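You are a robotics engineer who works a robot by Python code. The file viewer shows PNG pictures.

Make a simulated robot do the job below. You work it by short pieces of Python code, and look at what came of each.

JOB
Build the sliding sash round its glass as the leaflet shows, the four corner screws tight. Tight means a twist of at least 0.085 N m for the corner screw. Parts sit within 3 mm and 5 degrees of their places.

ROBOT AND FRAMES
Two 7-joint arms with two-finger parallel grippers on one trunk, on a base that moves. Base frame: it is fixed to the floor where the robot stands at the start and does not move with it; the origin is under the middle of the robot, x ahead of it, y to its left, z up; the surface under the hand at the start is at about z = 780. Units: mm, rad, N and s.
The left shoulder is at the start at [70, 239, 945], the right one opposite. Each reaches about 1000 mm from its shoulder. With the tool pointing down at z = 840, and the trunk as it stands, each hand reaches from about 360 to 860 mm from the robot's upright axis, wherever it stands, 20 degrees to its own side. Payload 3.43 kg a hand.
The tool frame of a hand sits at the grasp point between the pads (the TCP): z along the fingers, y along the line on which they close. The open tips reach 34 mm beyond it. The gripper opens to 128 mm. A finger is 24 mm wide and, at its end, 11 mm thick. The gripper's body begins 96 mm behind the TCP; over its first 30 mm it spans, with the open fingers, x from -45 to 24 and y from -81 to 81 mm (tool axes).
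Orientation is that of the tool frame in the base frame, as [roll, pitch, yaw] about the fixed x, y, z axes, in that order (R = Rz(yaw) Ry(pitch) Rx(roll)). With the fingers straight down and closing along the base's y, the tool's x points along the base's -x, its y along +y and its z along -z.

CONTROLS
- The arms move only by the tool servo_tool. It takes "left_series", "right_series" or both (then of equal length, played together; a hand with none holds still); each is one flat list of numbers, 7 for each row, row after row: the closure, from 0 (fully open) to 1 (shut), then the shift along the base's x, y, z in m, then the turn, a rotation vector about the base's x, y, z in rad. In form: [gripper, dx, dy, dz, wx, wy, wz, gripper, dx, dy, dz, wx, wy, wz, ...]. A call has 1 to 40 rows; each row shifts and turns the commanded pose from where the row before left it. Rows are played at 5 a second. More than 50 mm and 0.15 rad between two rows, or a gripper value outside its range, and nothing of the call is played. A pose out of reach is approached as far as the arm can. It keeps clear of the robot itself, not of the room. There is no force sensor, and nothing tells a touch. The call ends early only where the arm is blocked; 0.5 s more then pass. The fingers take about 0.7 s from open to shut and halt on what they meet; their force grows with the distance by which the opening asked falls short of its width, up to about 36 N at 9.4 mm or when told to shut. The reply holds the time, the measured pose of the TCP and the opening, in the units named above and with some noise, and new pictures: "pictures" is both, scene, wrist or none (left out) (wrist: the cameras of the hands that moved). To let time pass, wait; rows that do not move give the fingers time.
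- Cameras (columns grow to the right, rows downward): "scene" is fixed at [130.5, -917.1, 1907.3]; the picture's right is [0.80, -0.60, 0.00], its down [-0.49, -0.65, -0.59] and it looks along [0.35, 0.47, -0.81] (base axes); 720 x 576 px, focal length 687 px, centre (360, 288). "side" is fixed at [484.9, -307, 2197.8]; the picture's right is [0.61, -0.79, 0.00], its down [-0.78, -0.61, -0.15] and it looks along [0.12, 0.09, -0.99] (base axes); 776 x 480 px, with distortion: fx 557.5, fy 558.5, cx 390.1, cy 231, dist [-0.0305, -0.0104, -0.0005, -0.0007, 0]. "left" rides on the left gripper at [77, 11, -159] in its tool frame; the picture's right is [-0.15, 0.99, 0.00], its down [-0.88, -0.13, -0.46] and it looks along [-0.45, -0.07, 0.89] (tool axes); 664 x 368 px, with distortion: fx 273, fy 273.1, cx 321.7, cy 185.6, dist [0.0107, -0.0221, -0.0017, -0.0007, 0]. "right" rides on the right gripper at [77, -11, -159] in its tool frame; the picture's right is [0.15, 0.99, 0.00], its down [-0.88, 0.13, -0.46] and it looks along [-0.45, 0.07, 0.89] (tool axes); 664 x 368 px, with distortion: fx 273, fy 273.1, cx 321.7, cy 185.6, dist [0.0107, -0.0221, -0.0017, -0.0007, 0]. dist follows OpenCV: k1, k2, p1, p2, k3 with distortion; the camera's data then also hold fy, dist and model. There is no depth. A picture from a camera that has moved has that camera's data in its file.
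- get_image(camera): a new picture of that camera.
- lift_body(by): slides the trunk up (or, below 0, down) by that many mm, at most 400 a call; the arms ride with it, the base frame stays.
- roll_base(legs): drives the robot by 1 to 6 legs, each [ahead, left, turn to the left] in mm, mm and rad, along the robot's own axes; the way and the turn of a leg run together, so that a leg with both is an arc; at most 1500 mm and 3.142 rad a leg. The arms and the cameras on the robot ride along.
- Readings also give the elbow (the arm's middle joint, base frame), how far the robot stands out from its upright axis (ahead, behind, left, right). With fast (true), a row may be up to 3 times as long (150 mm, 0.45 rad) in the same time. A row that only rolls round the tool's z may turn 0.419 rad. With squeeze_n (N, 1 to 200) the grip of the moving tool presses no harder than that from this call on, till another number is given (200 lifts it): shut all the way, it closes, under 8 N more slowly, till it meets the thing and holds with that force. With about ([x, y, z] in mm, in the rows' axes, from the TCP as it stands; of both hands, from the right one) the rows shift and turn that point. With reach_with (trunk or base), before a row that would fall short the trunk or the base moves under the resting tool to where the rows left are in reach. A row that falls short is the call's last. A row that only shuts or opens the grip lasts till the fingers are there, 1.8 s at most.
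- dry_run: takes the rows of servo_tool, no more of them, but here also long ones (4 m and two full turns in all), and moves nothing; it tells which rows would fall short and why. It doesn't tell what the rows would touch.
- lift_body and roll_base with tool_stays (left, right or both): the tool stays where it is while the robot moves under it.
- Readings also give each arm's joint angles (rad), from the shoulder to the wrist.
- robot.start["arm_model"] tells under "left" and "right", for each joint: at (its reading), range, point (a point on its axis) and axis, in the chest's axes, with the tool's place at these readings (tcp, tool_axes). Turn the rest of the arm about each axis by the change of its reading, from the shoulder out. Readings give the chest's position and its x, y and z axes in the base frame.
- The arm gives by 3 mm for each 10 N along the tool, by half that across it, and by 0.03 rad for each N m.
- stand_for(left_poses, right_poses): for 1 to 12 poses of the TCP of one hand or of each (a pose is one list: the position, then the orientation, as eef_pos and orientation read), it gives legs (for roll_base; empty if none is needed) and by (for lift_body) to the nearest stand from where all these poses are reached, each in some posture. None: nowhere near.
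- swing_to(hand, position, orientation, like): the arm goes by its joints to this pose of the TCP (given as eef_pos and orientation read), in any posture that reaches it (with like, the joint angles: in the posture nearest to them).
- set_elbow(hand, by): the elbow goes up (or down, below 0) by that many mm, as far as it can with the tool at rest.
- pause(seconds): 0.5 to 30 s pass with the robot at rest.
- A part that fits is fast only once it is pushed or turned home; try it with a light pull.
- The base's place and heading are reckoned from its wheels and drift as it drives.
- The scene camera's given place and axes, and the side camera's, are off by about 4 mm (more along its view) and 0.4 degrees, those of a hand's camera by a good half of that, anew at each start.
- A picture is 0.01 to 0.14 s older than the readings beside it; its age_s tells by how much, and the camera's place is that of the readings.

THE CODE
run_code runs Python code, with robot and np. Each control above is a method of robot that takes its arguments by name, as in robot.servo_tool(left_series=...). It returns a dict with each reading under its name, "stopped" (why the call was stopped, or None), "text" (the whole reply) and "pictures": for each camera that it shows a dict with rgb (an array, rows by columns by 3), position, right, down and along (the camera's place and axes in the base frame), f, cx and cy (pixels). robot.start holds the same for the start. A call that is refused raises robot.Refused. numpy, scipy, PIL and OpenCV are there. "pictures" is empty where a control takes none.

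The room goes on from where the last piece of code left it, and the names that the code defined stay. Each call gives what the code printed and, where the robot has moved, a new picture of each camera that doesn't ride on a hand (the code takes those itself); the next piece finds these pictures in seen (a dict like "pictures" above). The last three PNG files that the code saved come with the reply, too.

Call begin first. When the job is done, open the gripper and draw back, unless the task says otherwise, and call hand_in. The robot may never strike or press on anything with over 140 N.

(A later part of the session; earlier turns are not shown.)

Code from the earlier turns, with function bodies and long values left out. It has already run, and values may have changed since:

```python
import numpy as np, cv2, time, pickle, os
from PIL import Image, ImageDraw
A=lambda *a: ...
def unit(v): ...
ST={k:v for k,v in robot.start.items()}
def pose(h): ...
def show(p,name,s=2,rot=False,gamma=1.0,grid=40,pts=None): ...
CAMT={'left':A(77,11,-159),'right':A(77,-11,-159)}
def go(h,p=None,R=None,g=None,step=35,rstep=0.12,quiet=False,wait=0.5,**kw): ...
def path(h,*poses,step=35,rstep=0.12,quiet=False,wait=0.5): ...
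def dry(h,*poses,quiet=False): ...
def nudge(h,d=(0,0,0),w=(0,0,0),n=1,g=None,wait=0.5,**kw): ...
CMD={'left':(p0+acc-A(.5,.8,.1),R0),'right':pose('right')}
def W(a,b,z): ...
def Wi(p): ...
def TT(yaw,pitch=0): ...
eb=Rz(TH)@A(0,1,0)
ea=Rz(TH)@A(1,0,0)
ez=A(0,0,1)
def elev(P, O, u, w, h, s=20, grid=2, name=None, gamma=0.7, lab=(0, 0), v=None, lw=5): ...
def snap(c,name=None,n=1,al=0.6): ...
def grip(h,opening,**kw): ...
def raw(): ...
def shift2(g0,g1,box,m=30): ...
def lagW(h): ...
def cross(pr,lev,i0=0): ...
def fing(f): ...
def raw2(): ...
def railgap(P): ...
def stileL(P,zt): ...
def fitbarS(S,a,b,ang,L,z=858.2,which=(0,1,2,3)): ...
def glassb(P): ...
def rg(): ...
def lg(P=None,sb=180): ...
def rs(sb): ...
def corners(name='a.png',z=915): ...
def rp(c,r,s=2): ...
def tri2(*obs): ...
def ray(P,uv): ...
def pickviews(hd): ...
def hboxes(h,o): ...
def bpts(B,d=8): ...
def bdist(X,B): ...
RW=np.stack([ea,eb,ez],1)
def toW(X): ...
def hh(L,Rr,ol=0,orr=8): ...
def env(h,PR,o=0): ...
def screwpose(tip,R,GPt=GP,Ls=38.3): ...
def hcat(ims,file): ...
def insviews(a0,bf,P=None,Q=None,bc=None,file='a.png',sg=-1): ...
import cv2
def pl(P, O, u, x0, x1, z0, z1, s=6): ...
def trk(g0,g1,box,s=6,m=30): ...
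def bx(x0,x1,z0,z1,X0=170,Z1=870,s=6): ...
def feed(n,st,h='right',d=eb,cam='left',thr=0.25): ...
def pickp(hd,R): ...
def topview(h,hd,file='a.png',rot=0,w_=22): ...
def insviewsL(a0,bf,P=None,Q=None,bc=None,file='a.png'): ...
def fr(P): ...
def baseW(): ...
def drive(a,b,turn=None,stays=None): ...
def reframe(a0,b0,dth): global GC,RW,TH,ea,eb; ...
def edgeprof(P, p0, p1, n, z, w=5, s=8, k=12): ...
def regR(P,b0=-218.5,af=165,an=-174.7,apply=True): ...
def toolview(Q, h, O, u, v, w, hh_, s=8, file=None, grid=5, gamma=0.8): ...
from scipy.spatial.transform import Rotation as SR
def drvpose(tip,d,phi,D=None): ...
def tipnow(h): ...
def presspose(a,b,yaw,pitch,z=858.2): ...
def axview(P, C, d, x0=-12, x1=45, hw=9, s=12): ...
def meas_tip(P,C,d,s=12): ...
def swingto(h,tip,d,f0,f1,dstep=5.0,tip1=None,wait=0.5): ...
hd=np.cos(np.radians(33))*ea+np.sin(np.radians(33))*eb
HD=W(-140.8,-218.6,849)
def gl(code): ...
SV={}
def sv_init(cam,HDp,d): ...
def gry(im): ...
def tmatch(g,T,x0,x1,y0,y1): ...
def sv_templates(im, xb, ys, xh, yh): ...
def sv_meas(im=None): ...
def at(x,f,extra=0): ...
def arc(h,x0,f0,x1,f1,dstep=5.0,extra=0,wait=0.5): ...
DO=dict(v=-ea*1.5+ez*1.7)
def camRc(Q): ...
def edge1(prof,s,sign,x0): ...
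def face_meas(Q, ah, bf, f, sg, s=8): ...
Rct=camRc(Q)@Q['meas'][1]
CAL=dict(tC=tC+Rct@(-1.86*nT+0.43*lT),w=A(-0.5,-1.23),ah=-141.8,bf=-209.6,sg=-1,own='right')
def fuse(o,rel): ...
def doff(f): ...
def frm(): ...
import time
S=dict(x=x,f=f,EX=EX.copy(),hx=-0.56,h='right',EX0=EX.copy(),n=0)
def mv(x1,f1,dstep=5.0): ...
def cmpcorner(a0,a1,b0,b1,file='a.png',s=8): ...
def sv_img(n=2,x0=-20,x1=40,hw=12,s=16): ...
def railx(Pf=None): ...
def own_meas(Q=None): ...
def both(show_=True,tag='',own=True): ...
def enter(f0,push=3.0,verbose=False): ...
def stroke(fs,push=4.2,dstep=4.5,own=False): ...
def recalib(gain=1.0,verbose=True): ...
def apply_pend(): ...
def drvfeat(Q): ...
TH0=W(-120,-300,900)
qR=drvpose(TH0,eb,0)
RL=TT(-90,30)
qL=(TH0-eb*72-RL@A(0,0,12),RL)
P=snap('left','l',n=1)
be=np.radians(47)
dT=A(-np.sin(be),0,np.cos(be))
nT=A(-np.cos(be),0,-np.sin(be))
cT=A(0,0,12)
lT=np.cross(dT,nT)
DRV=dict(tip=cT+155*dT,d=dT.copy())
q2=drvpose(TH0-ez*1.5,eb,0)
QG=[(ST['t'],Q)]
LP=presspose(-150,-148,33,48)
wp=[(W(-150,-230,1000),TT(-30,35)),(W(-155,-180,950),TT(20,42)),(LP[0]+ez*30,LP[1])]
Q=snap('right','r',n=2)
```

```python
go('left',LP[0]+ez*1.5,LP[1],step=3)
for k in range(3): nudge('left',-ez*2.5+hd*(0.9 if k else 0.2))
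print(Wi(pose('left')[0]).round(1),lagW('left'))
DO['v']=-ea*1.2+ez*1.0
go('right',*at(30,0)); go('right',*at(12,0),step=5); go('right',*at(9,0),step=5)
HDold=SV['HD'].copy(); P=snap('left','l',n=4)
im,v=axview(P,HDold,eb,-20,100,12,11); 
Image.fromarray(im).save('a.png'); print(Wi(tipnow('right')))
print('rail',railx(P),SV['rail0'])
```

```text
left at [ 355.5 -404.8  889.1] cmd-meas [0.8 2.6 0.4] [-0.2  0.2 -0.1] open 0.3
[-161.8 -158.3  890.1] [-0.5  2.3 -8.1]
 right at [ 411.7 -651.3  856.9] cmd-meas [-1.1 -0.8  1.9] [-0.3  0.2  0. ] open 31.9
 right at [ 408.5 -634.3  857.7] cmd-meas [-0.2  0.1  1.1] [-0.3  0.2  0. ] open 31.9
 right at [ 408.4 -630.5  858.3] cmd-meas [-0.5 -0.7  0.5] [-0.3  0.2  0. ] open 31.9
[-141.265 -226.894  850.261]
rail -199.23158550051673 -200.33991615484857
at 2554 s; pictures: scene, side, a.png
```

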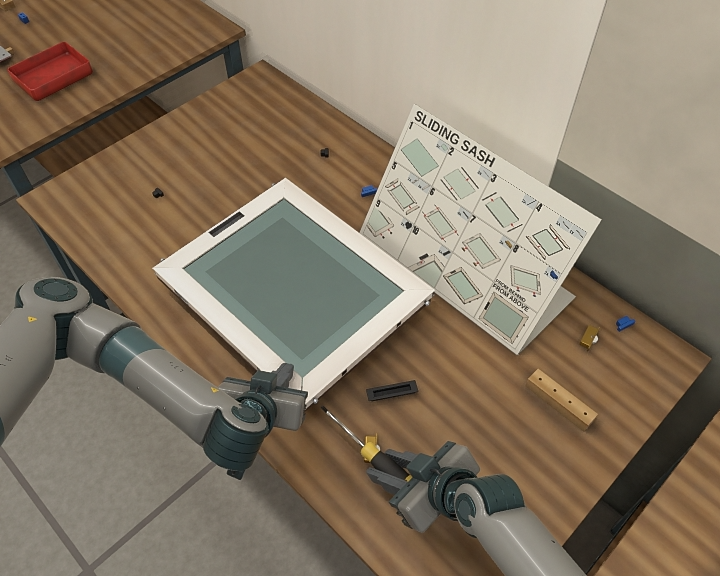

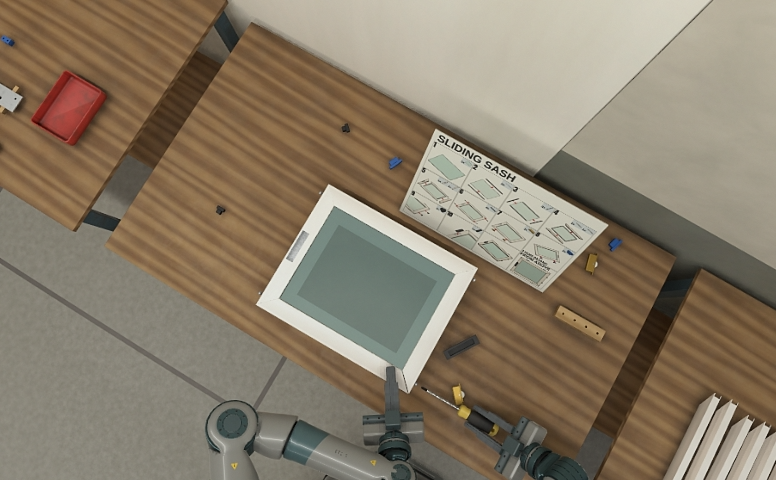

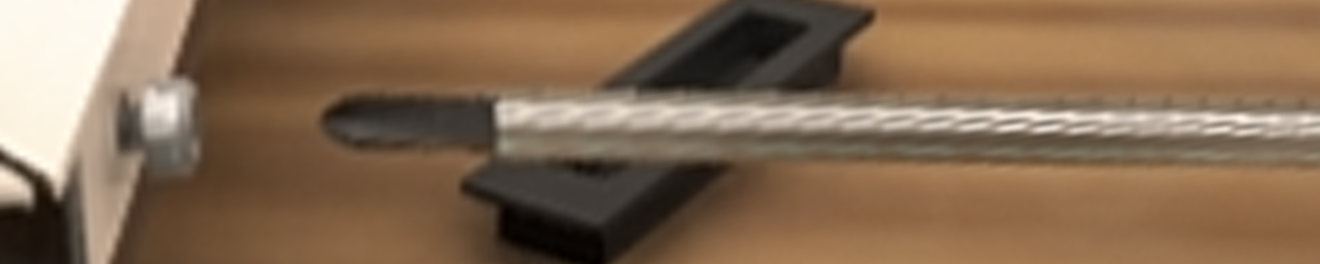

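```python
DRV['d']=unit(DRV['d']+0.012*nT)
def apply_pend():
    DRV['tip']=DRV['tip']+nT*S.get('pend',0); S['pend']=0
adv_prev=1.1
SV['P']=P; t,hd_=sv_meas(sv_img(2)); SV['rail0']=railx()-(-hd_[0]-adv_prev); print(t,hd_,frm())
S.update(x=9,f=0,EX=np.zeros(3),EX0=np.zeros(3),hx=hd_[0],pend=0); CAL['dn']=0
def calibrate(fs,x,fitw=False):
    global Rct
    L_=[]
    for f1 in fs:
        mv(x,f1,dstep=6.8); Q=snap(CAL['own'],CAL['own'][0],n=2); t,hd_=sv_meas(sv_img(1)); L_.append((f1,Q,t-hd_,t[0]-x))
    Rct=np.mean([camRc(Q)@Q['meas'][1] for _,Q,_,_ in L_],0)
    CAL['tC']=np.mean([camRc(Q)@(Q['meas'][0]+Q['meas'][1]@DRV['tip']-Q['position']) for _,Q,_,_ in L_],0)
    v=(RW.T@SV['v'])[[0,2]]; sgn=np.sign(SV['d']@eb); rows=[];y=[]; UL=[]
    for f1,Q,rel,_ in L_:
        R=Q['meas'][1]; up=(RW.T@R@nT)[[0,2]]; l=(RW.T@R@lT)[[0,2]]; UL.append((up,l)); o=own_meas(Q)
        rows.append([up@v,l@v]); y.append(rel[1]-CAL['vb']-o@v); print(f1,'own',o.round(1),'v %.1f'%(rel[1]-CAL['vb']),'res %.1f'%y[-1])
    rows=np.array(rows);y=np.array(y); c=np.linalg.lstsq(rows,y,rcond=None)[0]; print('cam',c,(rows@c-y).round(2))
    CAL['tC']=CAL['tC']+Rct@(c[0]*nT+c[1]*lT); rows=[];y=[]
    for (f1,Q,rel,_),(up,l) in zip(L_,UL):
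        e=fuse(own_meas(Q),rel[1]-CAL['vb']); rows+=[[1,0,up[0],l[0]],[0,1,up[1],l[1]]]; y+=list(e)
    rows=np.vstack([rows,0.15*np.eye(4)[:2]]);y=np.r_[y,0,0]; c=np.linalg.lstsq(rows,y,rcond=None)[0]; print('cmd',c,(rows@c-y)[:-2].reshape(-1,2).std(0),'axial',np.mean([l[3] for l in L_]))
    DRV['tip']=DRV['tip']+c[2]*nT+c[3]*lT; DO['v']=DO['v']+S['EX']-ea*c[0]-ez*c[1]; S['EX']=np.zeros(3); S['EX0']=np.zeros(3)
    return L_
L_=calibrate((-25,-55,-40,-10,20,50,35,5),3)
Image.fromarray(np.vstack([np.array(elev(Q,W(-135,-209.6,849),ea,45,16,9,grid=5,lab=(-135,849),gamma=0.9)) for f1,Q,_,_ in (L_[1],L_[3],L_[5])])).save('a.png')
```

```text
[9.02 0.5  0.97] [-2.5   0.5   0.86] [-0.25  0.38  0.97]
-25 own [-0.7 -0.1] v -0.4 res 0.0
-55 own [ 0.7 -0.4] v -0.5 res -0.5
-40 own [ 0.9 -0.2] v -0.3 res -0.5
-10 own [ 0.2 -0. ] v 0.0 res -0.0
20 own [1.4 0.8] v 0.9 res -0.4
50 own [0.7 0.5] v 0.7 res -0.1
35 own [0.5 1. ] v 1.0 res -0.1
5 own [2.2 0.1] v 0.6 res -0.5
cam [-0.191 -0.261] [-0.35  0.18  0.17 -0.28  0.17  0.01 -0.05  0.23]
cmd [ 1.28  -0.117  0.221 -0.904] [0.737 0.233] axial -0.1075000000000001
at 2571 s; pictures: scene, side, a.png
```

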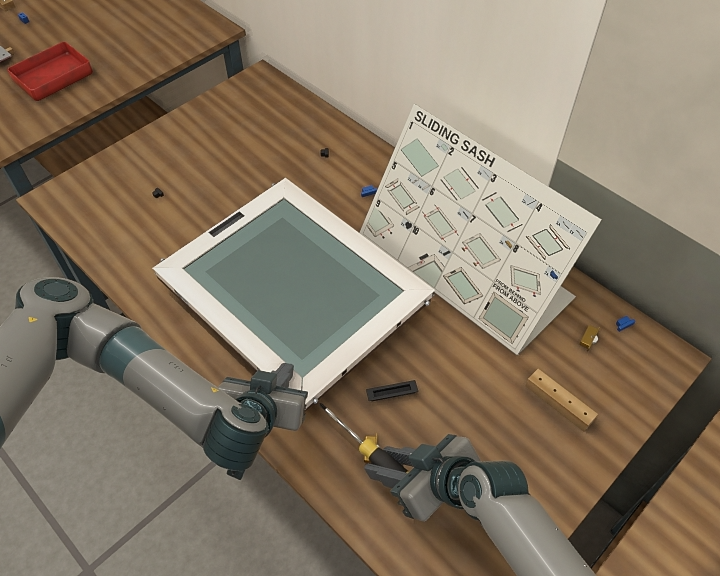

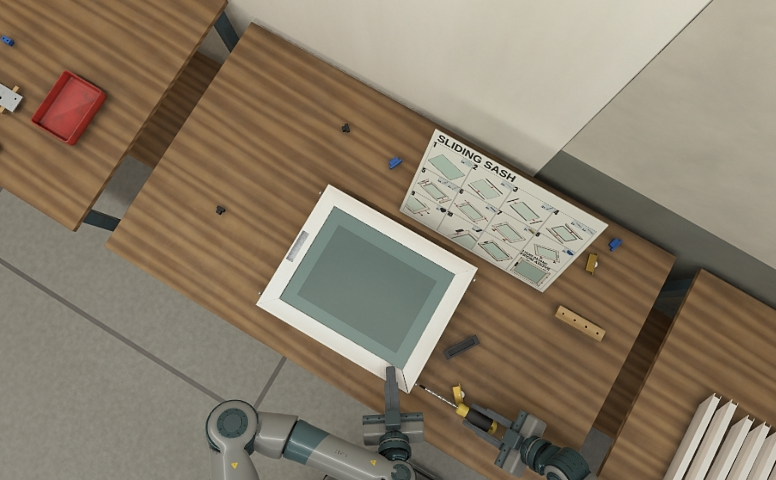

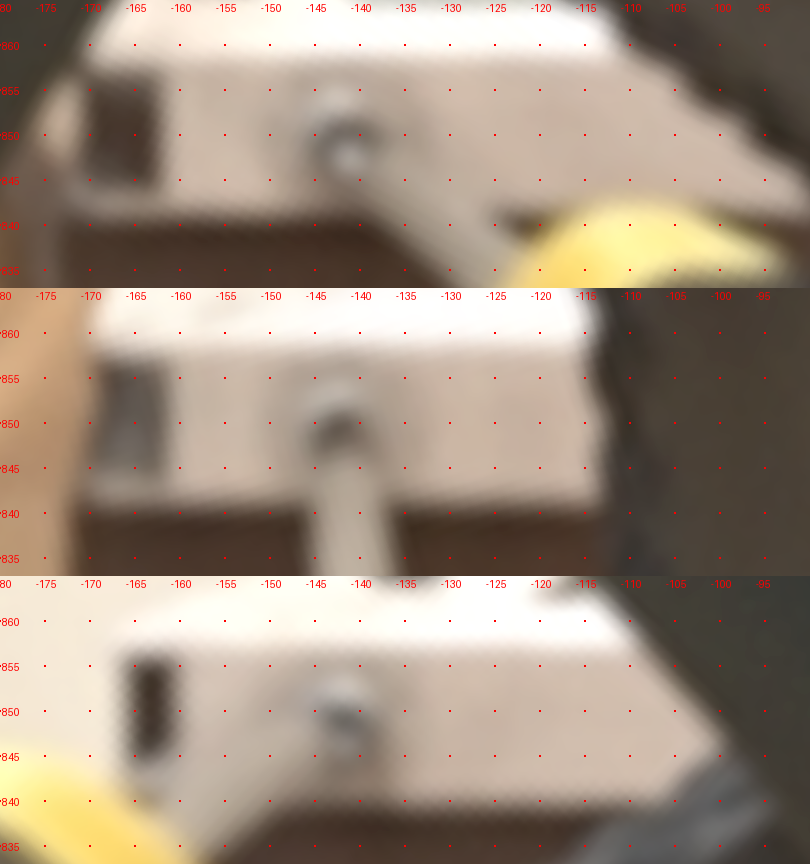

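```python
def enter(f0,push=3.2,verbose=False,cal=True):
    hx=S['hx']
    mv(hx+1.3,S['f'])
    if cal and S['f']>0: recalib(0.6,verbose=False); apply_pend()
    S['EX']=S['EX0'].copy(); mv(hx+1.5,f0,dstep=6.8)
    for att in range(3):
        for i in range(5):
            e,dp,hx,gap=both(verbose,'aim')
            if np.hypot(*e)<0.8-0.15*att: break
            S['EX']=S['EX']-0.8*(ea*e[0]+ez*e[1]); mv(S['x']+(0.5 if i%2 else -0.5)+(1.5 if dp<0.5 else 0),f0)
        else: print('aim failed',e); return False
        mv(hx-push,f0); e,dp,hx,gap=both(True,'%d in %d (%d) dn %.1f'%(S['n'],f0,i,CAL['dn']),own=False); S['hx']=hx
        if dp<-0.8: S['EX0']=0.7*S['EX0']+0.3*S['EX']; return True
        both(True,'   rim?'); mv(hx+1.5,f0)
    return False
t0=time.time()
for f0 in (-50,-58,-50,-45):
    if not enter(f0): break
    o,ok=stroke((-25,50),own=True)
    if not ok: break
print(time.time()-t0)
Image.fromarray(SV['last']).save('a.png')
```

```text
3 in -50 (1) dn -0.2 own  v 0.0 depth -1.72 head -2.44 gap -2.19 frame [-0.25  0.44] rail 1.38 adv 1.06 q 0.96 0.87
3 turn -25 own [-0.3  0.2] v -0.1 depth -3.29 head -2.75 gap -2.31 frame [-0.44  0.44] rail 1.63 adv 1.12 q 0.97 0.86
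3 turn 50 own [-0.6 -0.2] v -0.2 depth -3.36 head -2.62 gap -2.62 frame [0.   0.31] rail 1.29 adv 1.33 q 0.96 0.84
4 in -58 (1) dn 0.0 own  v -0.4 depth -1.67 head -3.12 gap -2.68 frame [-0.44  0.44] rail 1.64 adv 1.48 q 0.95 0.83
4 turn -25 own [-0.5 -0.5] v -0.4 depth -3.29 head -3.19 gap -2.69 frame [-0.5  0.5] rail 1.69 adv 1.50 q 0.98 0.83
4 turn 50 own [-0.6 -0. ] v -0.4 depth -3.35 head -3.31 gap -3.06 frame [-0.25  0.38] rail 1.45 adv 1.86 q 0.97 0.85
5 in -50 (0) dn -0.1 own  v -0.2 depth -1.85 head -3.38 gap -3.19 frame [-0.19  0.5 ] rail 1.37 adv 2.01 q 0.96 0.85
5 turn -25 own [-0.7 -0. ] v -0.3 depth -3.16 head -3.69 gap -3.19 frame [-0.5   0.44] rail 1.74 adv 1.95 q 0.97 0.83
5 turn 50 own [-0.1  0.3] v -0.3 depth -3.10 head -3.69 gap -3.63 frame [-0.06  0.38] rail 1.37 adv 2.32 q 0.97 0.84
6 in -45 (0) dn -0.5 own  v -0.5 depth -2.16 head -3.88 gap -3.63 frame [-0.25  0.44] rail 1.45 adv 2.43 q 0.96 0.85
6 turn -25 own [-0.7 -0.3] v -0.3 depth -3.22 head -3.94 gap -3.63 frame [-0.31  0.31] rail 1.56 adv 2.38 q 0.98 0.83
6 turn 50 own [-0.6 -0. ] v -0.7 depth -3.35 head -3.88 gap -3.88 frame [0.   0.38] rail 1.36 adv 2.52 q 0.96 0.85
159.1009657382965
at 2627 s; pictures: scene, side, a.png
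```

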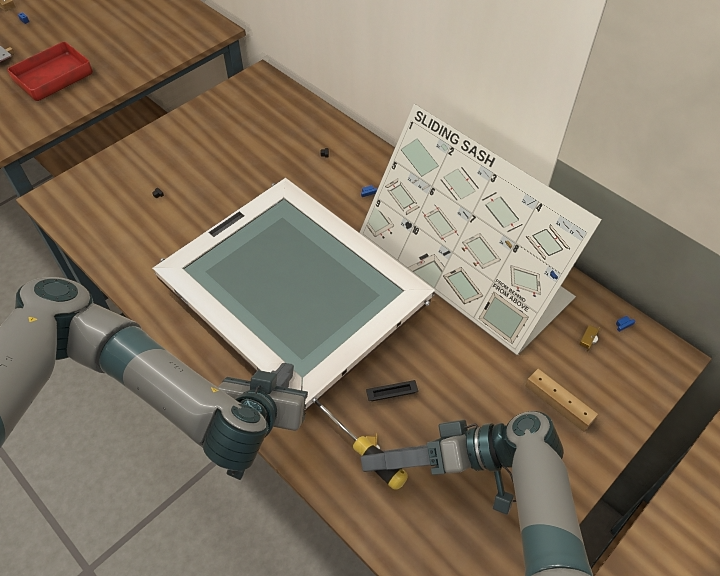

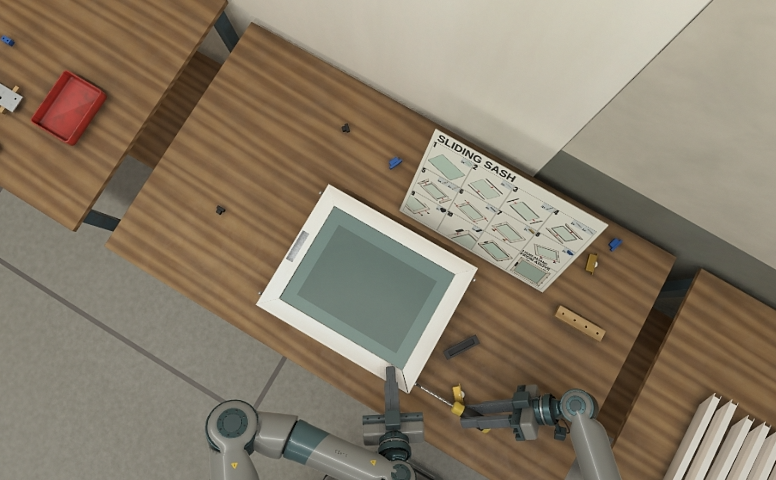

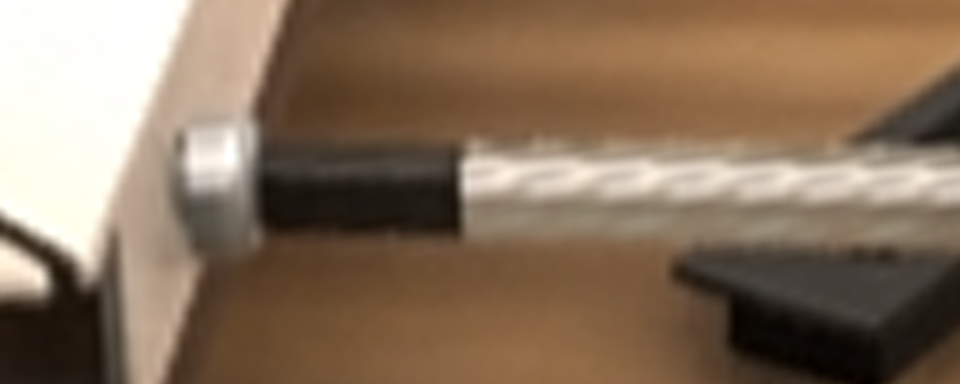

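```python
def hole_px(Q):
    im=cv2.resize(Q['rgb'][148:172,300:355],None,fx=4,fy=4,interpolation=cv2.INTER_CUBIC).astype(float)
    Y=((im[...,0]+im[...,1])/2-im[...,2])/(im.mean(2)+8); g=cv2.GaussianBlur(im.mean(2),(0,0),3)
    prof=g[int(4*(CAL['hr']-148-1.5)):int(4*(CAL['hr']-148+1.5))].mean(0); prof=prof[40:180]
    base=np.polyval(np.polyfit(np.r_[0:15,125:140],prof[np.r_[0:15,125:140]],1),np.arange(140)); d=np.clip(1-prof/base-0.2,0,None)
    return round(310+(np.arange(140)@d/max(d.sum(),1e-6))/4,2),round(d.max(),2)
CAL['hr']=162.5
print([hole_px(Q_) for t_,Q_ in QG],[hole_px(l[1]) for l in L_])
def own_meas(Q=None):
    if Q is None: Q=snap(CAL['own'],CAL['own'][0],n=2); S['Q']=Q
    m,ce,zs=face_meas(Q,CAL['ah'],CAL['bf'],0,CAL['sg']); T=Wi(Q['position']+camRc(Q).T@CAL['tC'])
    return A(T[0]-m[0],T[2]-(m[1]+m[2])/2)+CAL['w']
def rollerr():
    h=S['h']; w=SR.from_matrix(CMD[h][1]@pose(h)[1].T).as_rotvec(); return round(float(np.degrees(w@SV['d'])),2)
def stroke(fs,push=4.2,dstep=4.5,own=True):
    out=[]
    for f1 in fs:
        mv(S['hx']-push,f1,dstep=dstep); e,dp,hx,gap=both(True,'%d turn %d roll lag %.2f'%(S['n'],f1,rollerr()),own=own); out.append((dp,gap)); S['hx']=0.5*(S['hx']+hx)
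        if own: print('      hole',hole_px(S['Q']),'open',ST[S['h']+'_opening'])
        if dp>-1.0: print('tip out'); return out,False
    S['n']+=1; return out,True
ims=[]
for f0 in (-48,-48,-48,-48):
    if not enter(f0): break
    o,ok=stroke((-20,15,50)); ims.append(SV['last'][:, :600])
    if not ok or o[-1][0]>-2.6: break
hcat(ims,None).resize((300*len(ims)*1,192)).resize((350*len(ims),224)).save('a.png'); cmpcorner(-185,-115,-225,-145,'b.png');
```

```text
[(np.float64(326.4), np.float64(0.42)), (np.float64(326.47), np.float64(0.44))] [(np.float64(325.96), np.float64(0.44)), (np.float64(324.29), np.float64(0.33)), (np.float64(325.92), np.float64(0.39)), (np.float64(326.21), np.float64(0.53)), (np.float64(326.24), np.float64(0.46)), (np.float64(328.24), np.float64(0.45)), (np.float64(327.16), np.float64(0.41)), (np.float64(326.23), np.float64(0.44))]
7 in -48 (1) dn -0.8 own  v -0.3 depth -3.23 head -4.12 gap -3.81 frame [-0.31  0.44] rail 1.60 adv 2.52 q 0.96 0.84
7 turn -20 roll lag -0.14 own [-0.7 -0.1] v -0.3 depth -3.29 head -4.00 gap -3.88 frame [-0.12  0.31] rail 1.41 adv 2.59 q 0.98 0.81
      hole (np.float64(323.06), np.float64(0.01)) open 31.8
7 turn 15 roll lag -0.24 own [-0.7 -0.1] v -0.4 depth -2.98 head -4.31 gap -4.12 frame [-0.19  0.31] rail 1.45 adv 2.86 q 0.95 0.79
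      hole (np.float64(310.0), np.float64(0.0)) open 31.9
7 turn 50 roll lag -0.25 own [-0.5  0. ] v -0.6 depth -2.35 head -4.31 gap -4.25 frame [-0.06  0.38] rail 1.35 adv 2.96 q 0.96 0.75
      hole (np.float64(310.0), np.float64(0.0)) open 31.9
at 2644 s; pictures: scene, side, a.png, b.png
```

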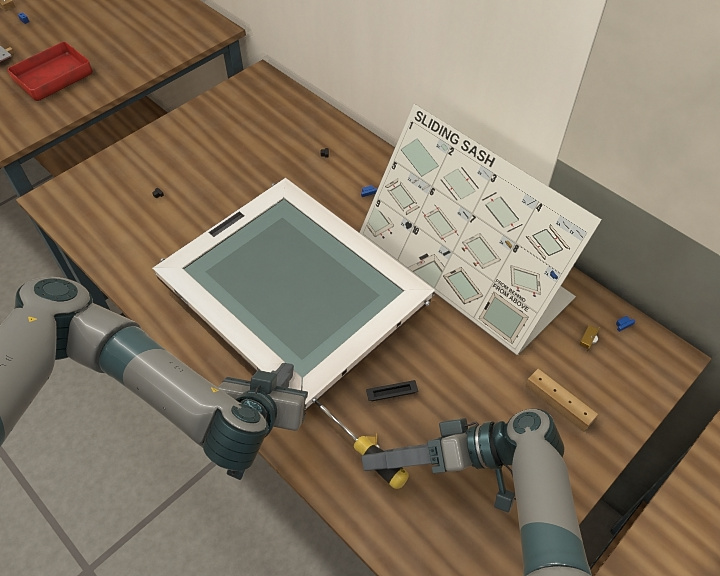

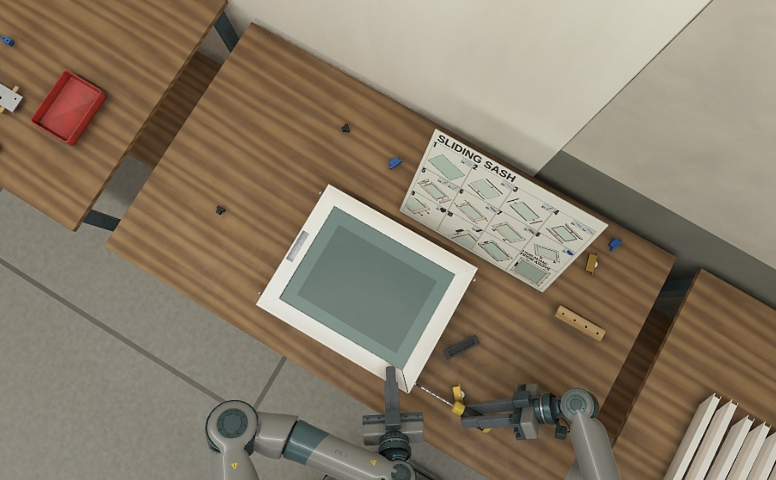

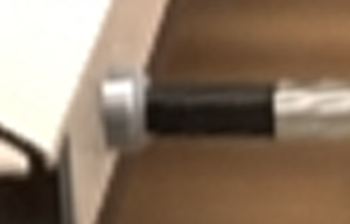

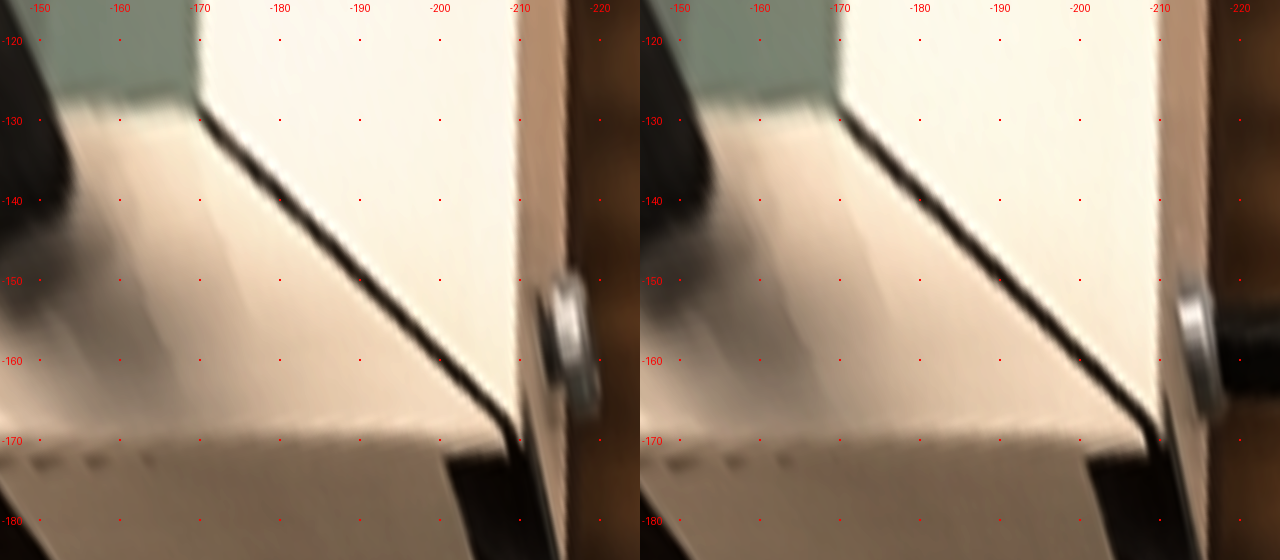

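```python
Q=snap('right','r',n=2); QG.append((ST['t'],Q))
hcat([Image.fromarray(Q_['rgb'][80:225,280:370]).resize((450,725),Image.BICUBIC).rotate(180) for Q_ in (QG[1][1],L_[5][1],Q)],'b.png')
im=sv_img(4); Image.fromarray(im).save('a.png'); print(sv_meas(im),S)
```

```text
(array([-6.66, -0.06,  0.96]), array([-4.31,  0.88,  0.75])) {'x': np.float64(-8.385000000000002), 'f': 50, 'EX': array([0.726, 0.093, 0.028]), 'hx': np.float64(-4.2475000000000005), 'h': 'right', 'EX0': array([ 0.319,  0.041, -0.454]), 'n': 8, 'adv': np.float64(2.9611443789326843), 'pend': 0, 'Q': {'position': array([ 495.489, -770.282,  893.822]), 'right': array([-0.689, -0.198,  0.697]), 'down': array([0.584, 0.417, 0.696]), 'along': array([-0.429,  0.887, -0.172]), 'f': 273.0, 'cx': 321.7, 'cy': 185.6, 'fy': 273.1, 'dist': array([ 0.011, -0.022, -0.002, -0.001,  0.   ]), 'model': 'radial', 'age_s': 0.019, 'rgb': array([[[109,  82,  54],
        [109,  80,  52],
        [109,  80,  52],
        ...,
        [255, 254, 241],
        [255, 255, 242],
        [255, 255, 242]],

       [[110,  81,  53],
        [110,  80,  53],
        [109,  80,  52],
        ...,
        [255, 254, 241],
        [255, 255, 241],
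        [255, 255, 242]],

       [[110,  81,  53],
        [110,  80,  52],
        [109,  80,  52],
        ...,
        [255, 255, 241],
        [255, 255, 242],
        [255, 254, 241]],

       ...,

       [[ 95,  78,  62],
        [ 96,  79,  63],
        [ 95,  78,  62],
        ...,
        [130, 116,  99],
        [132, 118, 103],
        [135, 123, 107]],

       [[ 95,  79,  63],
        [ 96,  79,  63],
        [ 95,  78,  62],
        ...,
        [131, 117, 101],
        [132, 119, 103],
        [134, 122, 106]],

       [[ 95,  79,  63],
        [ 96,  78,  63],
        [ 95,  78,  62],
        ...,
        [130, 118, 101],
        [133, 120, 104],
        [134, 122, 106]]], shape=(368, 664, 3), dtype=uint8), 'cam': 'right', 'tcps': {'left': (array([ 359. , -403.2,  889.4]), array([[-0.495, -0.649,  0.578],
       [-0.426,  0.761,  0.49 ],
       [-0.757, -0.004, -0.653]])), 'right': (array([ 415.4, -612.6,  856.5]), array([[-0.42 , -0.634, -0.649],
       [-0.797, -0.085,  0.598],
       [-0.434,  0.769, -0.469]]))}, 'cmds': {'left': (array([ 357.831, -400.933,  881.988]), array([[-0.51 , -0.647,  0.567],
       [-0.433,  0.762,  0.481],
       [-0.743,  0.   , -0.669]])), 'right': (array([ 414.263, -612.766,  856.705]), array([[-0.417, -0.638, -0.648],
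       [-0.799, -0.082,  0.595],
       [-0.433,  0.766, -0.475]]))}, 'meas': (array([ 416.591, -613.596,  856.596]), array([[-0.419, -0.635, -0.649],
       [-0.797, -0.085,  0.598],
       [-0.435,  0.768, -0.47 ]])), 'raw': (array([ 494.852, -768.479,  889.046]), array([[-0.69 , -0.2  ,  0.695],
       [ 0.581,  0.419,  0.698],
       [-0.431,  0.886, -0.173]])), 'tcp': (array([ 415.194, -613.098,  856.662]), array([[-0.418, -0.636, -0.649],
       [-0.798, -0.084,  0.597],
       [-0.434,  0.767, -0.472]]))}}
at 2644 s; pictures: b.png, a.png
```

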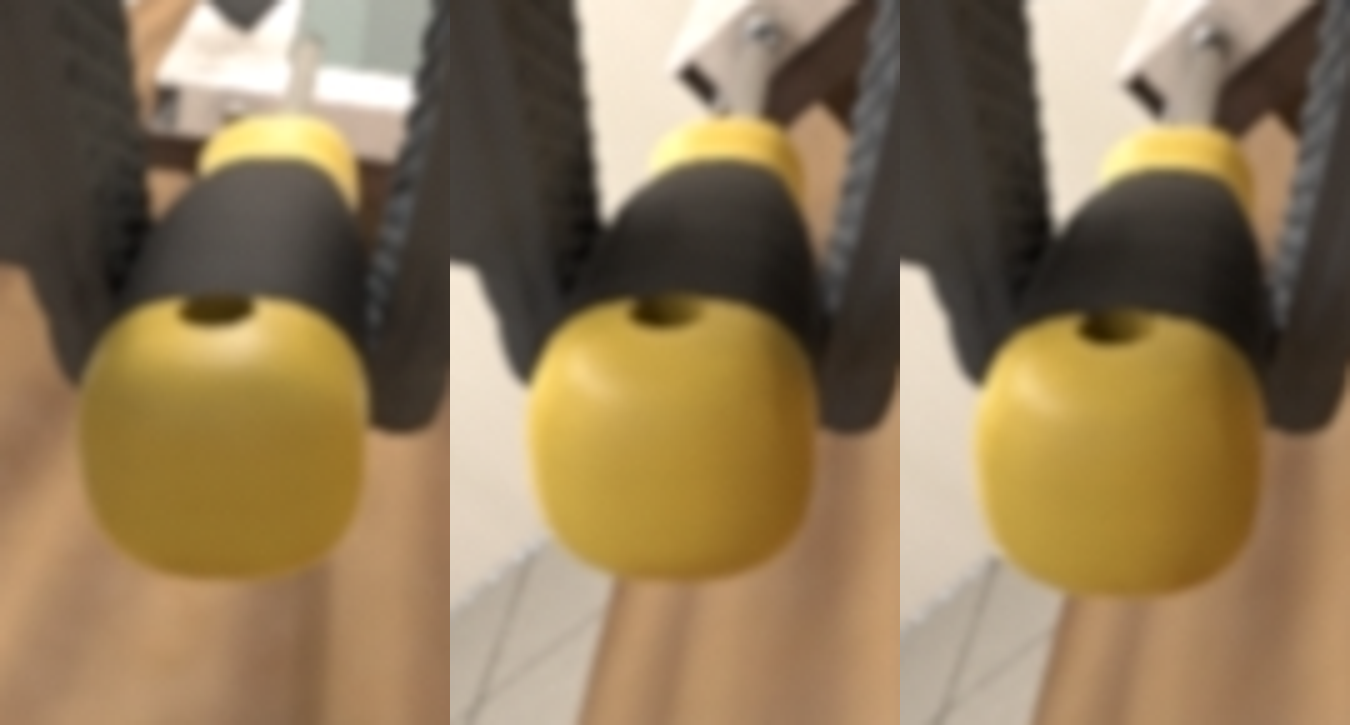

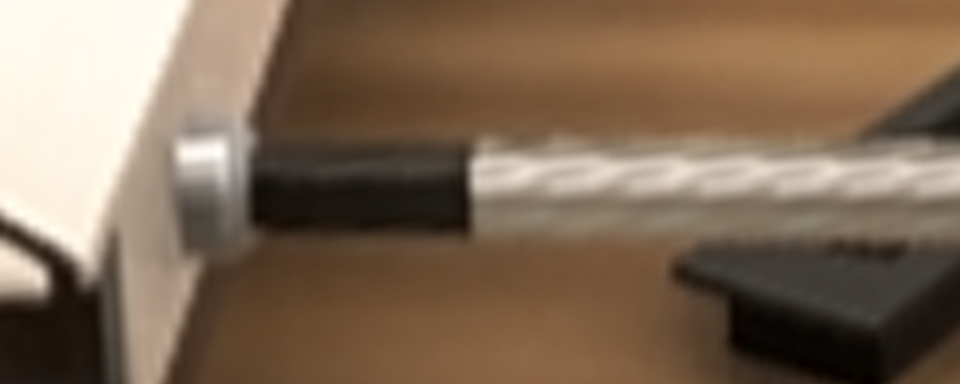

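```python
def hole_px(Q):
    im=cv2.resize(Q['rgb'][130:180,290:365],None,fx=4,fy=4,interpolation=cv2.INTER_CUBIC).astype(float)
    Y=((im[...,0]+im[...,1])/2-im[...,2])/(im.mean(2)+20)
    c0=CAL.get('hc',322)-290; e2=edge1(Y[:,4*(c0-14):4*(c0-8)].mean(1),4,-1,130)[0]
    g=cv2.GaussianBlur(im.mean(2),(0,0),3); r=int(4*(e2-130-2.2))
    prof=g[r-5:r+5].mean(0)[4*(c0-15):4*(c0+21)]; n=len(prof)
    base=np.percentile(prof,75); d=np.clip(1-prof/base-0.25,0,None); d[:16]=0; d[-24:]=0
    return np.round([e2,290+c0-15+(np.arange(n)@d/max(d.sum(),1e-6))/4,d.max()],2)
print(hole_px(QG[1][1]),hole_px(L_[3][1]),hole_px(L_[5][1]),hole_px(Q))
def newhead(hx,hy):
    g=gry(SV['last']); xh=int(round((hx+20)*16)); yh=int(round((12-hy)*16)); SV['Th']=g[yh-80:yh+80,xh-85:xh-20].copy()
newhead(-4.28,0.55); print(sv_meas(im))
def recalib(gain=1.0,verbose=True):
    t,hd_=sv_meas(sv_img(1)); vv=t[1]-hd_[1]-CAL['vb']; o=own_meas(); v=(RW.T@SV['v'])[[0,2]]
    R=CMD[S['h']][1]; up=(RW.T@(R@nT))[[0,2]]; k=up@v
    ax=0.4*(t[0]-S['x']); DRV['tip']=DRV['tip']-DRV['d']*ax; CAL['tC']=CAL['tC']-Rct@DRV['d']*ax; CAL['ax']=CAL.get('ax',0)+ax
    if abs(k)<0.6: return 0
    dn=gain*(vv-o@v)/k; CAL['tC']=CAL['tC']+Rct@nT*dn; CAL['dn']=CAL.get('dn',0)+dn; S['pend']=S.get('pend',0)+dn
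    if verbose: print('   recal dn %.2f total %.2f ax %.2f total %.2f t %.0f'%(dn,CAL['dn'],ax,CAL['ax'],ST['t']))
    return dn
ims=[]
for f0 in (-48,-48):
    if not enter(f0): break
    print('ax',CAL['ax'])
    o,ok=stroke((-25,0,25,50)); ims.append(SV['last'][:, :600])
    if not ok or o[-1][0]>-2.6: break
hcat(ims,'a.png'); cmpcorner(-185,-115,-225,-145,'b.png');
```

```text
[165.12 326.63   0.45] [165.17 326.49   0.51] [165.24 328.31   0.46] [161.73 328.63   0.49]
(array([-6.66, -0.06,  0.96]), array([-4.25,  0.56,  1.  ]))
8 in -48 (1) dn -1.1 own  v -0.0 depth -2.54 head -4.25 gap -4.06 frame [-0.19  0.38] rail 1.45 adv 2.80 q 0.96 1.00
ax 0.7390000000000003
8 turn -25 roll lag -0.39 own [-0.8 -0.2] v -0.2 depth -2.41 head -4.44 gap -4.06 frame [-0.38  0.38] rail 1.69 adv 2.75 q 0.98 0.97
      hole [161.15 326.52   0.45] open 32.1
8 turn 0 roll lag 0.15 own [-1.  0.] v -0.2 depth -2.54 head -4.62 gap -4.18 frame [-0.44  0.38] rail 1.78 adv 2.84 q 0.98 0.97
      hole [161.04 326.78   0.5 ] open 32.1
8 turn 25 roll lag -0.09 own [-0.9 -0.2] v -0.3 depth -2.42 head -4.31 gap -4.12 frame [-0.19  0.38] rail 1.51 adv 2.80 q 0.96 0.97
      hole [161.14 327.05   0.44] open 32.1
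8 turn 50 roll lag -0.06 own [-0.9  0.1] v -0.2 depth -3.47 head -4.19 gap -4.19 frame [0.   0.38] rail 1.34 adv 2.85 q 0.96 0.98
      hole [161.15 328.7    0.5 ] open 32.1
9 in -48 (1) dn -0.9 own  v 0.2 depth -1.35 head -4.25 gap -4.13 frame [-0.12  0.38] rail 1.44 adv 2.81 q 0.97 0.97
ax 1.3442500000000004
9 turn -25 roll lag 0.13 own [-0.6 -0.1] v -0.2 depth -1.97 head -4.38 gap -4.13 frame [-0.25  0.38] rail 1.63 adv 2.75 q 0.97 0.97
      hole [160.52 326.46   0.46] open 32.1
9 turn 0 roll lag -0.03 own [-0.8 -0.5] v -0.2 depth -2.28 head -4.38 gap -4.07 frame [-0.31  0.38] rail 1.65 adv 2.73 q 0.97 0.97
      hole [160.36 326.77   0.49] open 32.1
9 turn 25 roll lag -0.07 own [-1.4 -0.8] v -0.7 depth -2.23 head -4.31 gap -4.12 frame [-0.19  0.38] rail 1.55 adv 2.76 q 0.96 0.97
      hole [160.32 327.31   0.45] open 31.9
9 turn 50 roll lag 0.15 own [-1.2 -0.1] v -0.3 depth -3.48 head -4.25 gap -4.25 frame [0.   0.38] rail 1.41 adv 2.84 q 0.96 0.98
      hole [160.28 328.57   0.5 ] open 31.9
at 2680 s; pictures: scene, side, a.png, b.png
```

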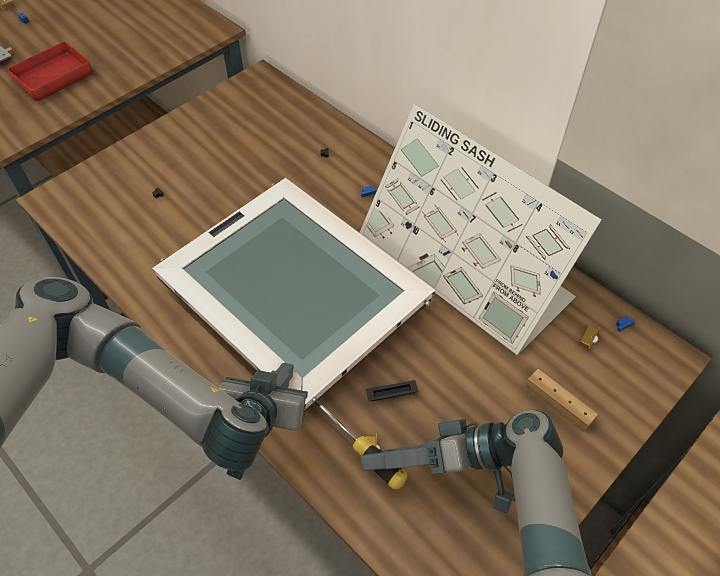

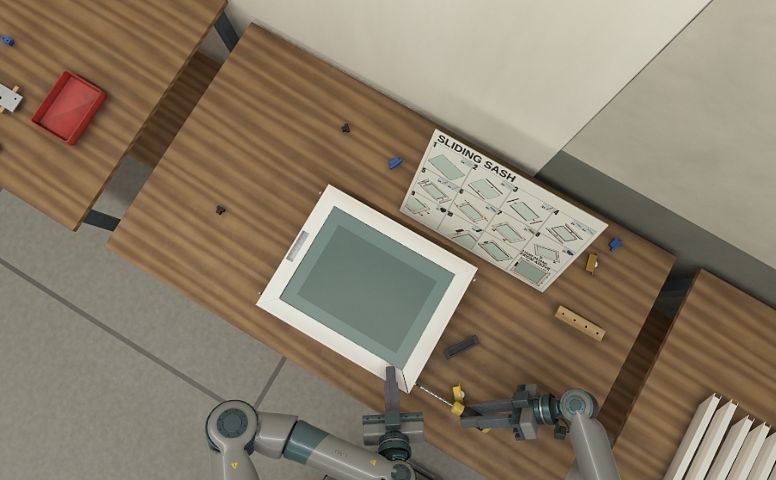

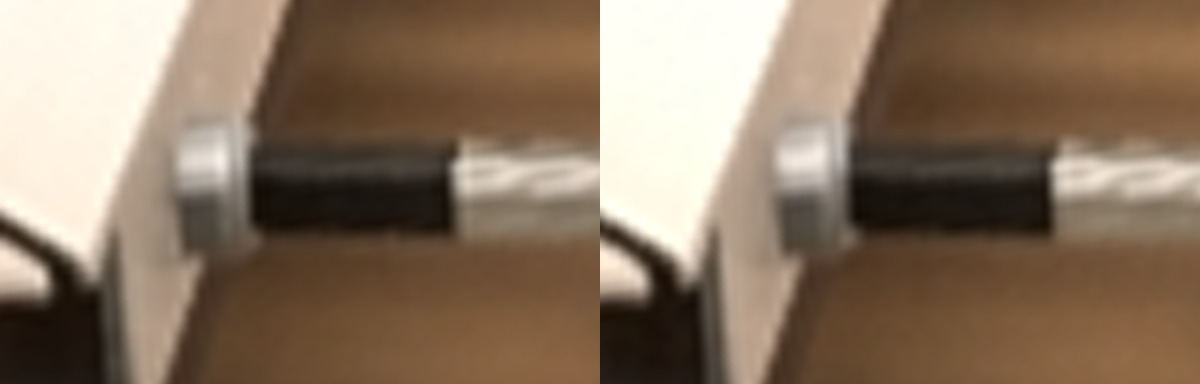

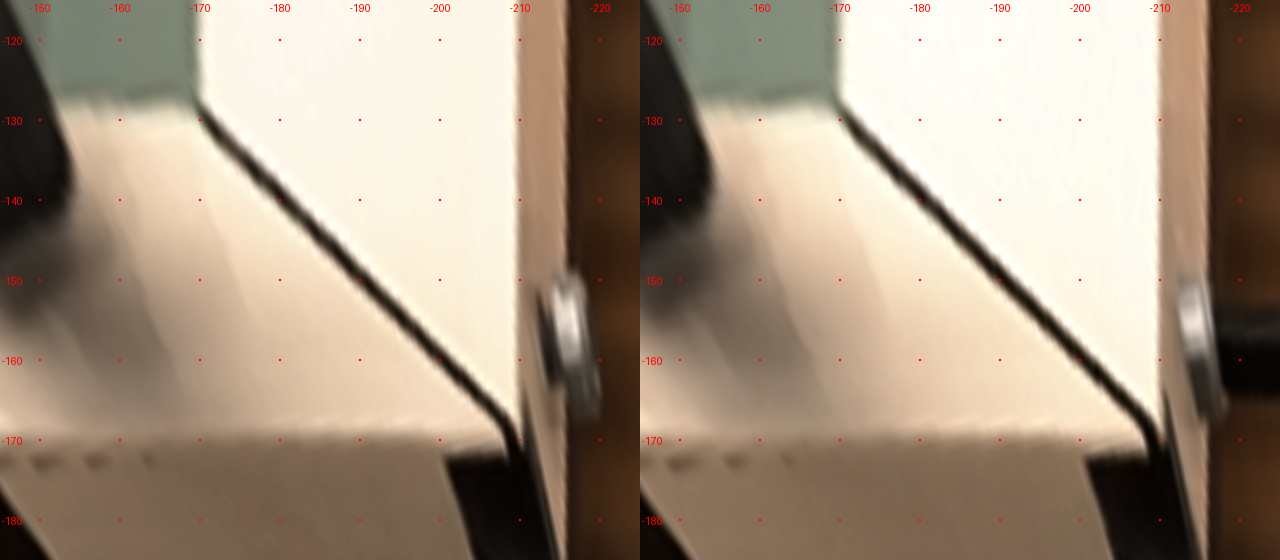

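```python
mv(S['hx']+2,S['f']); recalib(0.6); apply_pend(); mv(6,10,dstep=6.8)
go('left',LP[0]+ez*8,LP[1],step=4); go('left',LP[0]+ez*20,LP[1])
LG=presspose(-85,-128,45,46,z=851.7); print(Wi(LG[0]+LG[1]@CAMT['left']),env('left',LG),hh(LG,CMD['right'],0,32),hh(LG,at(-8,-55),0,32))
if dry('left',(LG[0]+ez*27,LG[1]),LG):
    go('left',LG[0]+ez*27,LG[1]); go('left',LG[0]+ez*5,LG[1],step=6)
    hd=np.cos(np.radians(45))*ea+np.sin(np.radians(45))*eb
    for k in range(6):
        nudge('left',-ez*1.2); l=lagW('left'); print(Wi(pose('left')[0]).round(1),l)
        if l[2]<-2.2: break
    P=snap('left','l',n=2); show(P,'b.png',rot=True)
```

```text
recal dn 0.29 total -0.65 ax 0.62 total 1.97 t 2682
 left at [ 355.9 -403.7  896.5] cmd-meas [ 0.4  1.5 -0.5] [-0.3  0.2  0. ] open 0.3
 left at [ 355.7 -403.3  908.5] cmd-meas [ 0.6  1.1 -0.5] [-0.3  0.2  0. ] open 0.3
[-222.502 -249.946  937.112] {'table': 70, 'sash': 0, 'block': 339, 'leaf': 275} 97.9 87.0
2 rows: every row is in reach
 left at [ 421.2 -375.9  909.6] cmd-meas [ 0.2  0.2 -0.5] [-0.  -0.1  0.3] open 0.3
 left at [ 421.8 -376.4  886.4] cmd-meas [-0.4  0.7  0.7] [-0.  -0.1  0.3] open 0.3
[ -94.9 -139.3  886.8] [-1.1  0.3 -0.9]
[ -96.1 -139.6  883.5] [0.1 0.5 1.2]
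[ -96.5 -139.6  882.3] [0.5 0.6 1.2]
[ -96.2 -140.2  882.2] [0.1 1.2 0.1]
[ -96.1 -140.   882.2] [ 0.1  1.  -1.1]
[ -94.8 -139.9  883.1] [-1.2  0.9 -3.2]
at 2697 s; pictures: scene, side, b.png
```

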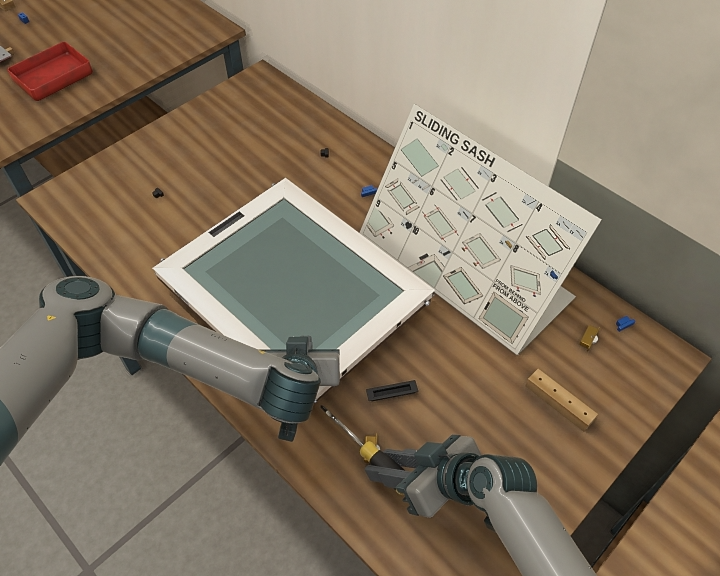

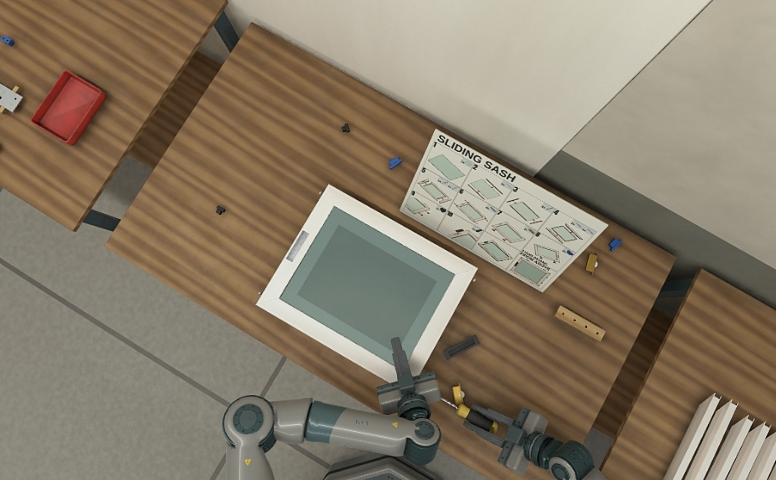

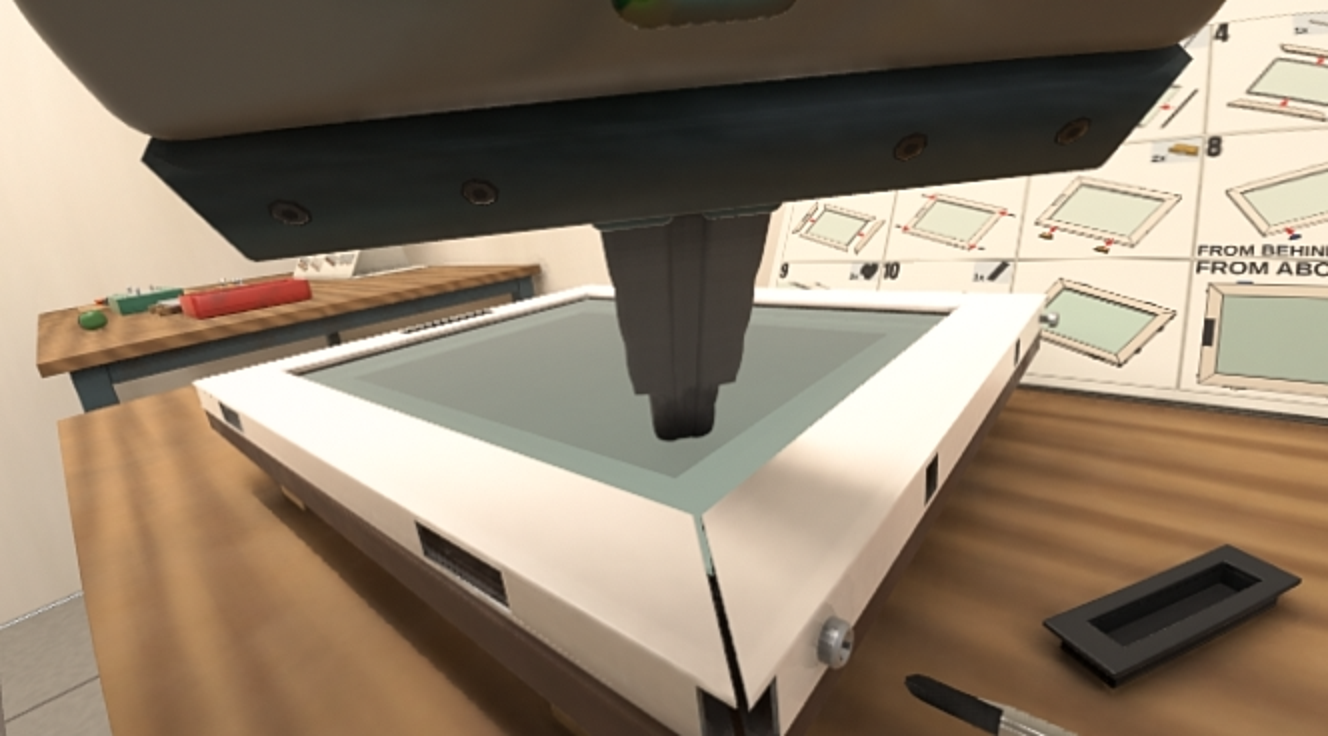

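```python
nudge('left',-ez*2.3+hd*1.2); print(lagW('left'))
mv(S['hx']+4,10)
sv_init('left',HD,eb); im=sv_img(3); print(RW.T@SV['v'],sv_meas(im),frm())
I=Image.fromarray(im); D=ImageDraw.Draw(I)
for xx in range(0,960,50):
    D.text((xx,0),str(xx),fill=(255,0,0))
    for yy in range(0,384,50): D.rectangle([xx-1,yy-1,xx+1,yy+1],fill=(255,0,0))
I.save('a.png')
```

```text
[-2.1  1.3 -5.5]
[0.724 0.    0.689] (array([12.71, -5.25,  1.  ]), array([-3.31, -0.62,  0.83])) [-0.88 -2.12  0.7 ]
at 2700 s; pictures: scene, side, a.png
```

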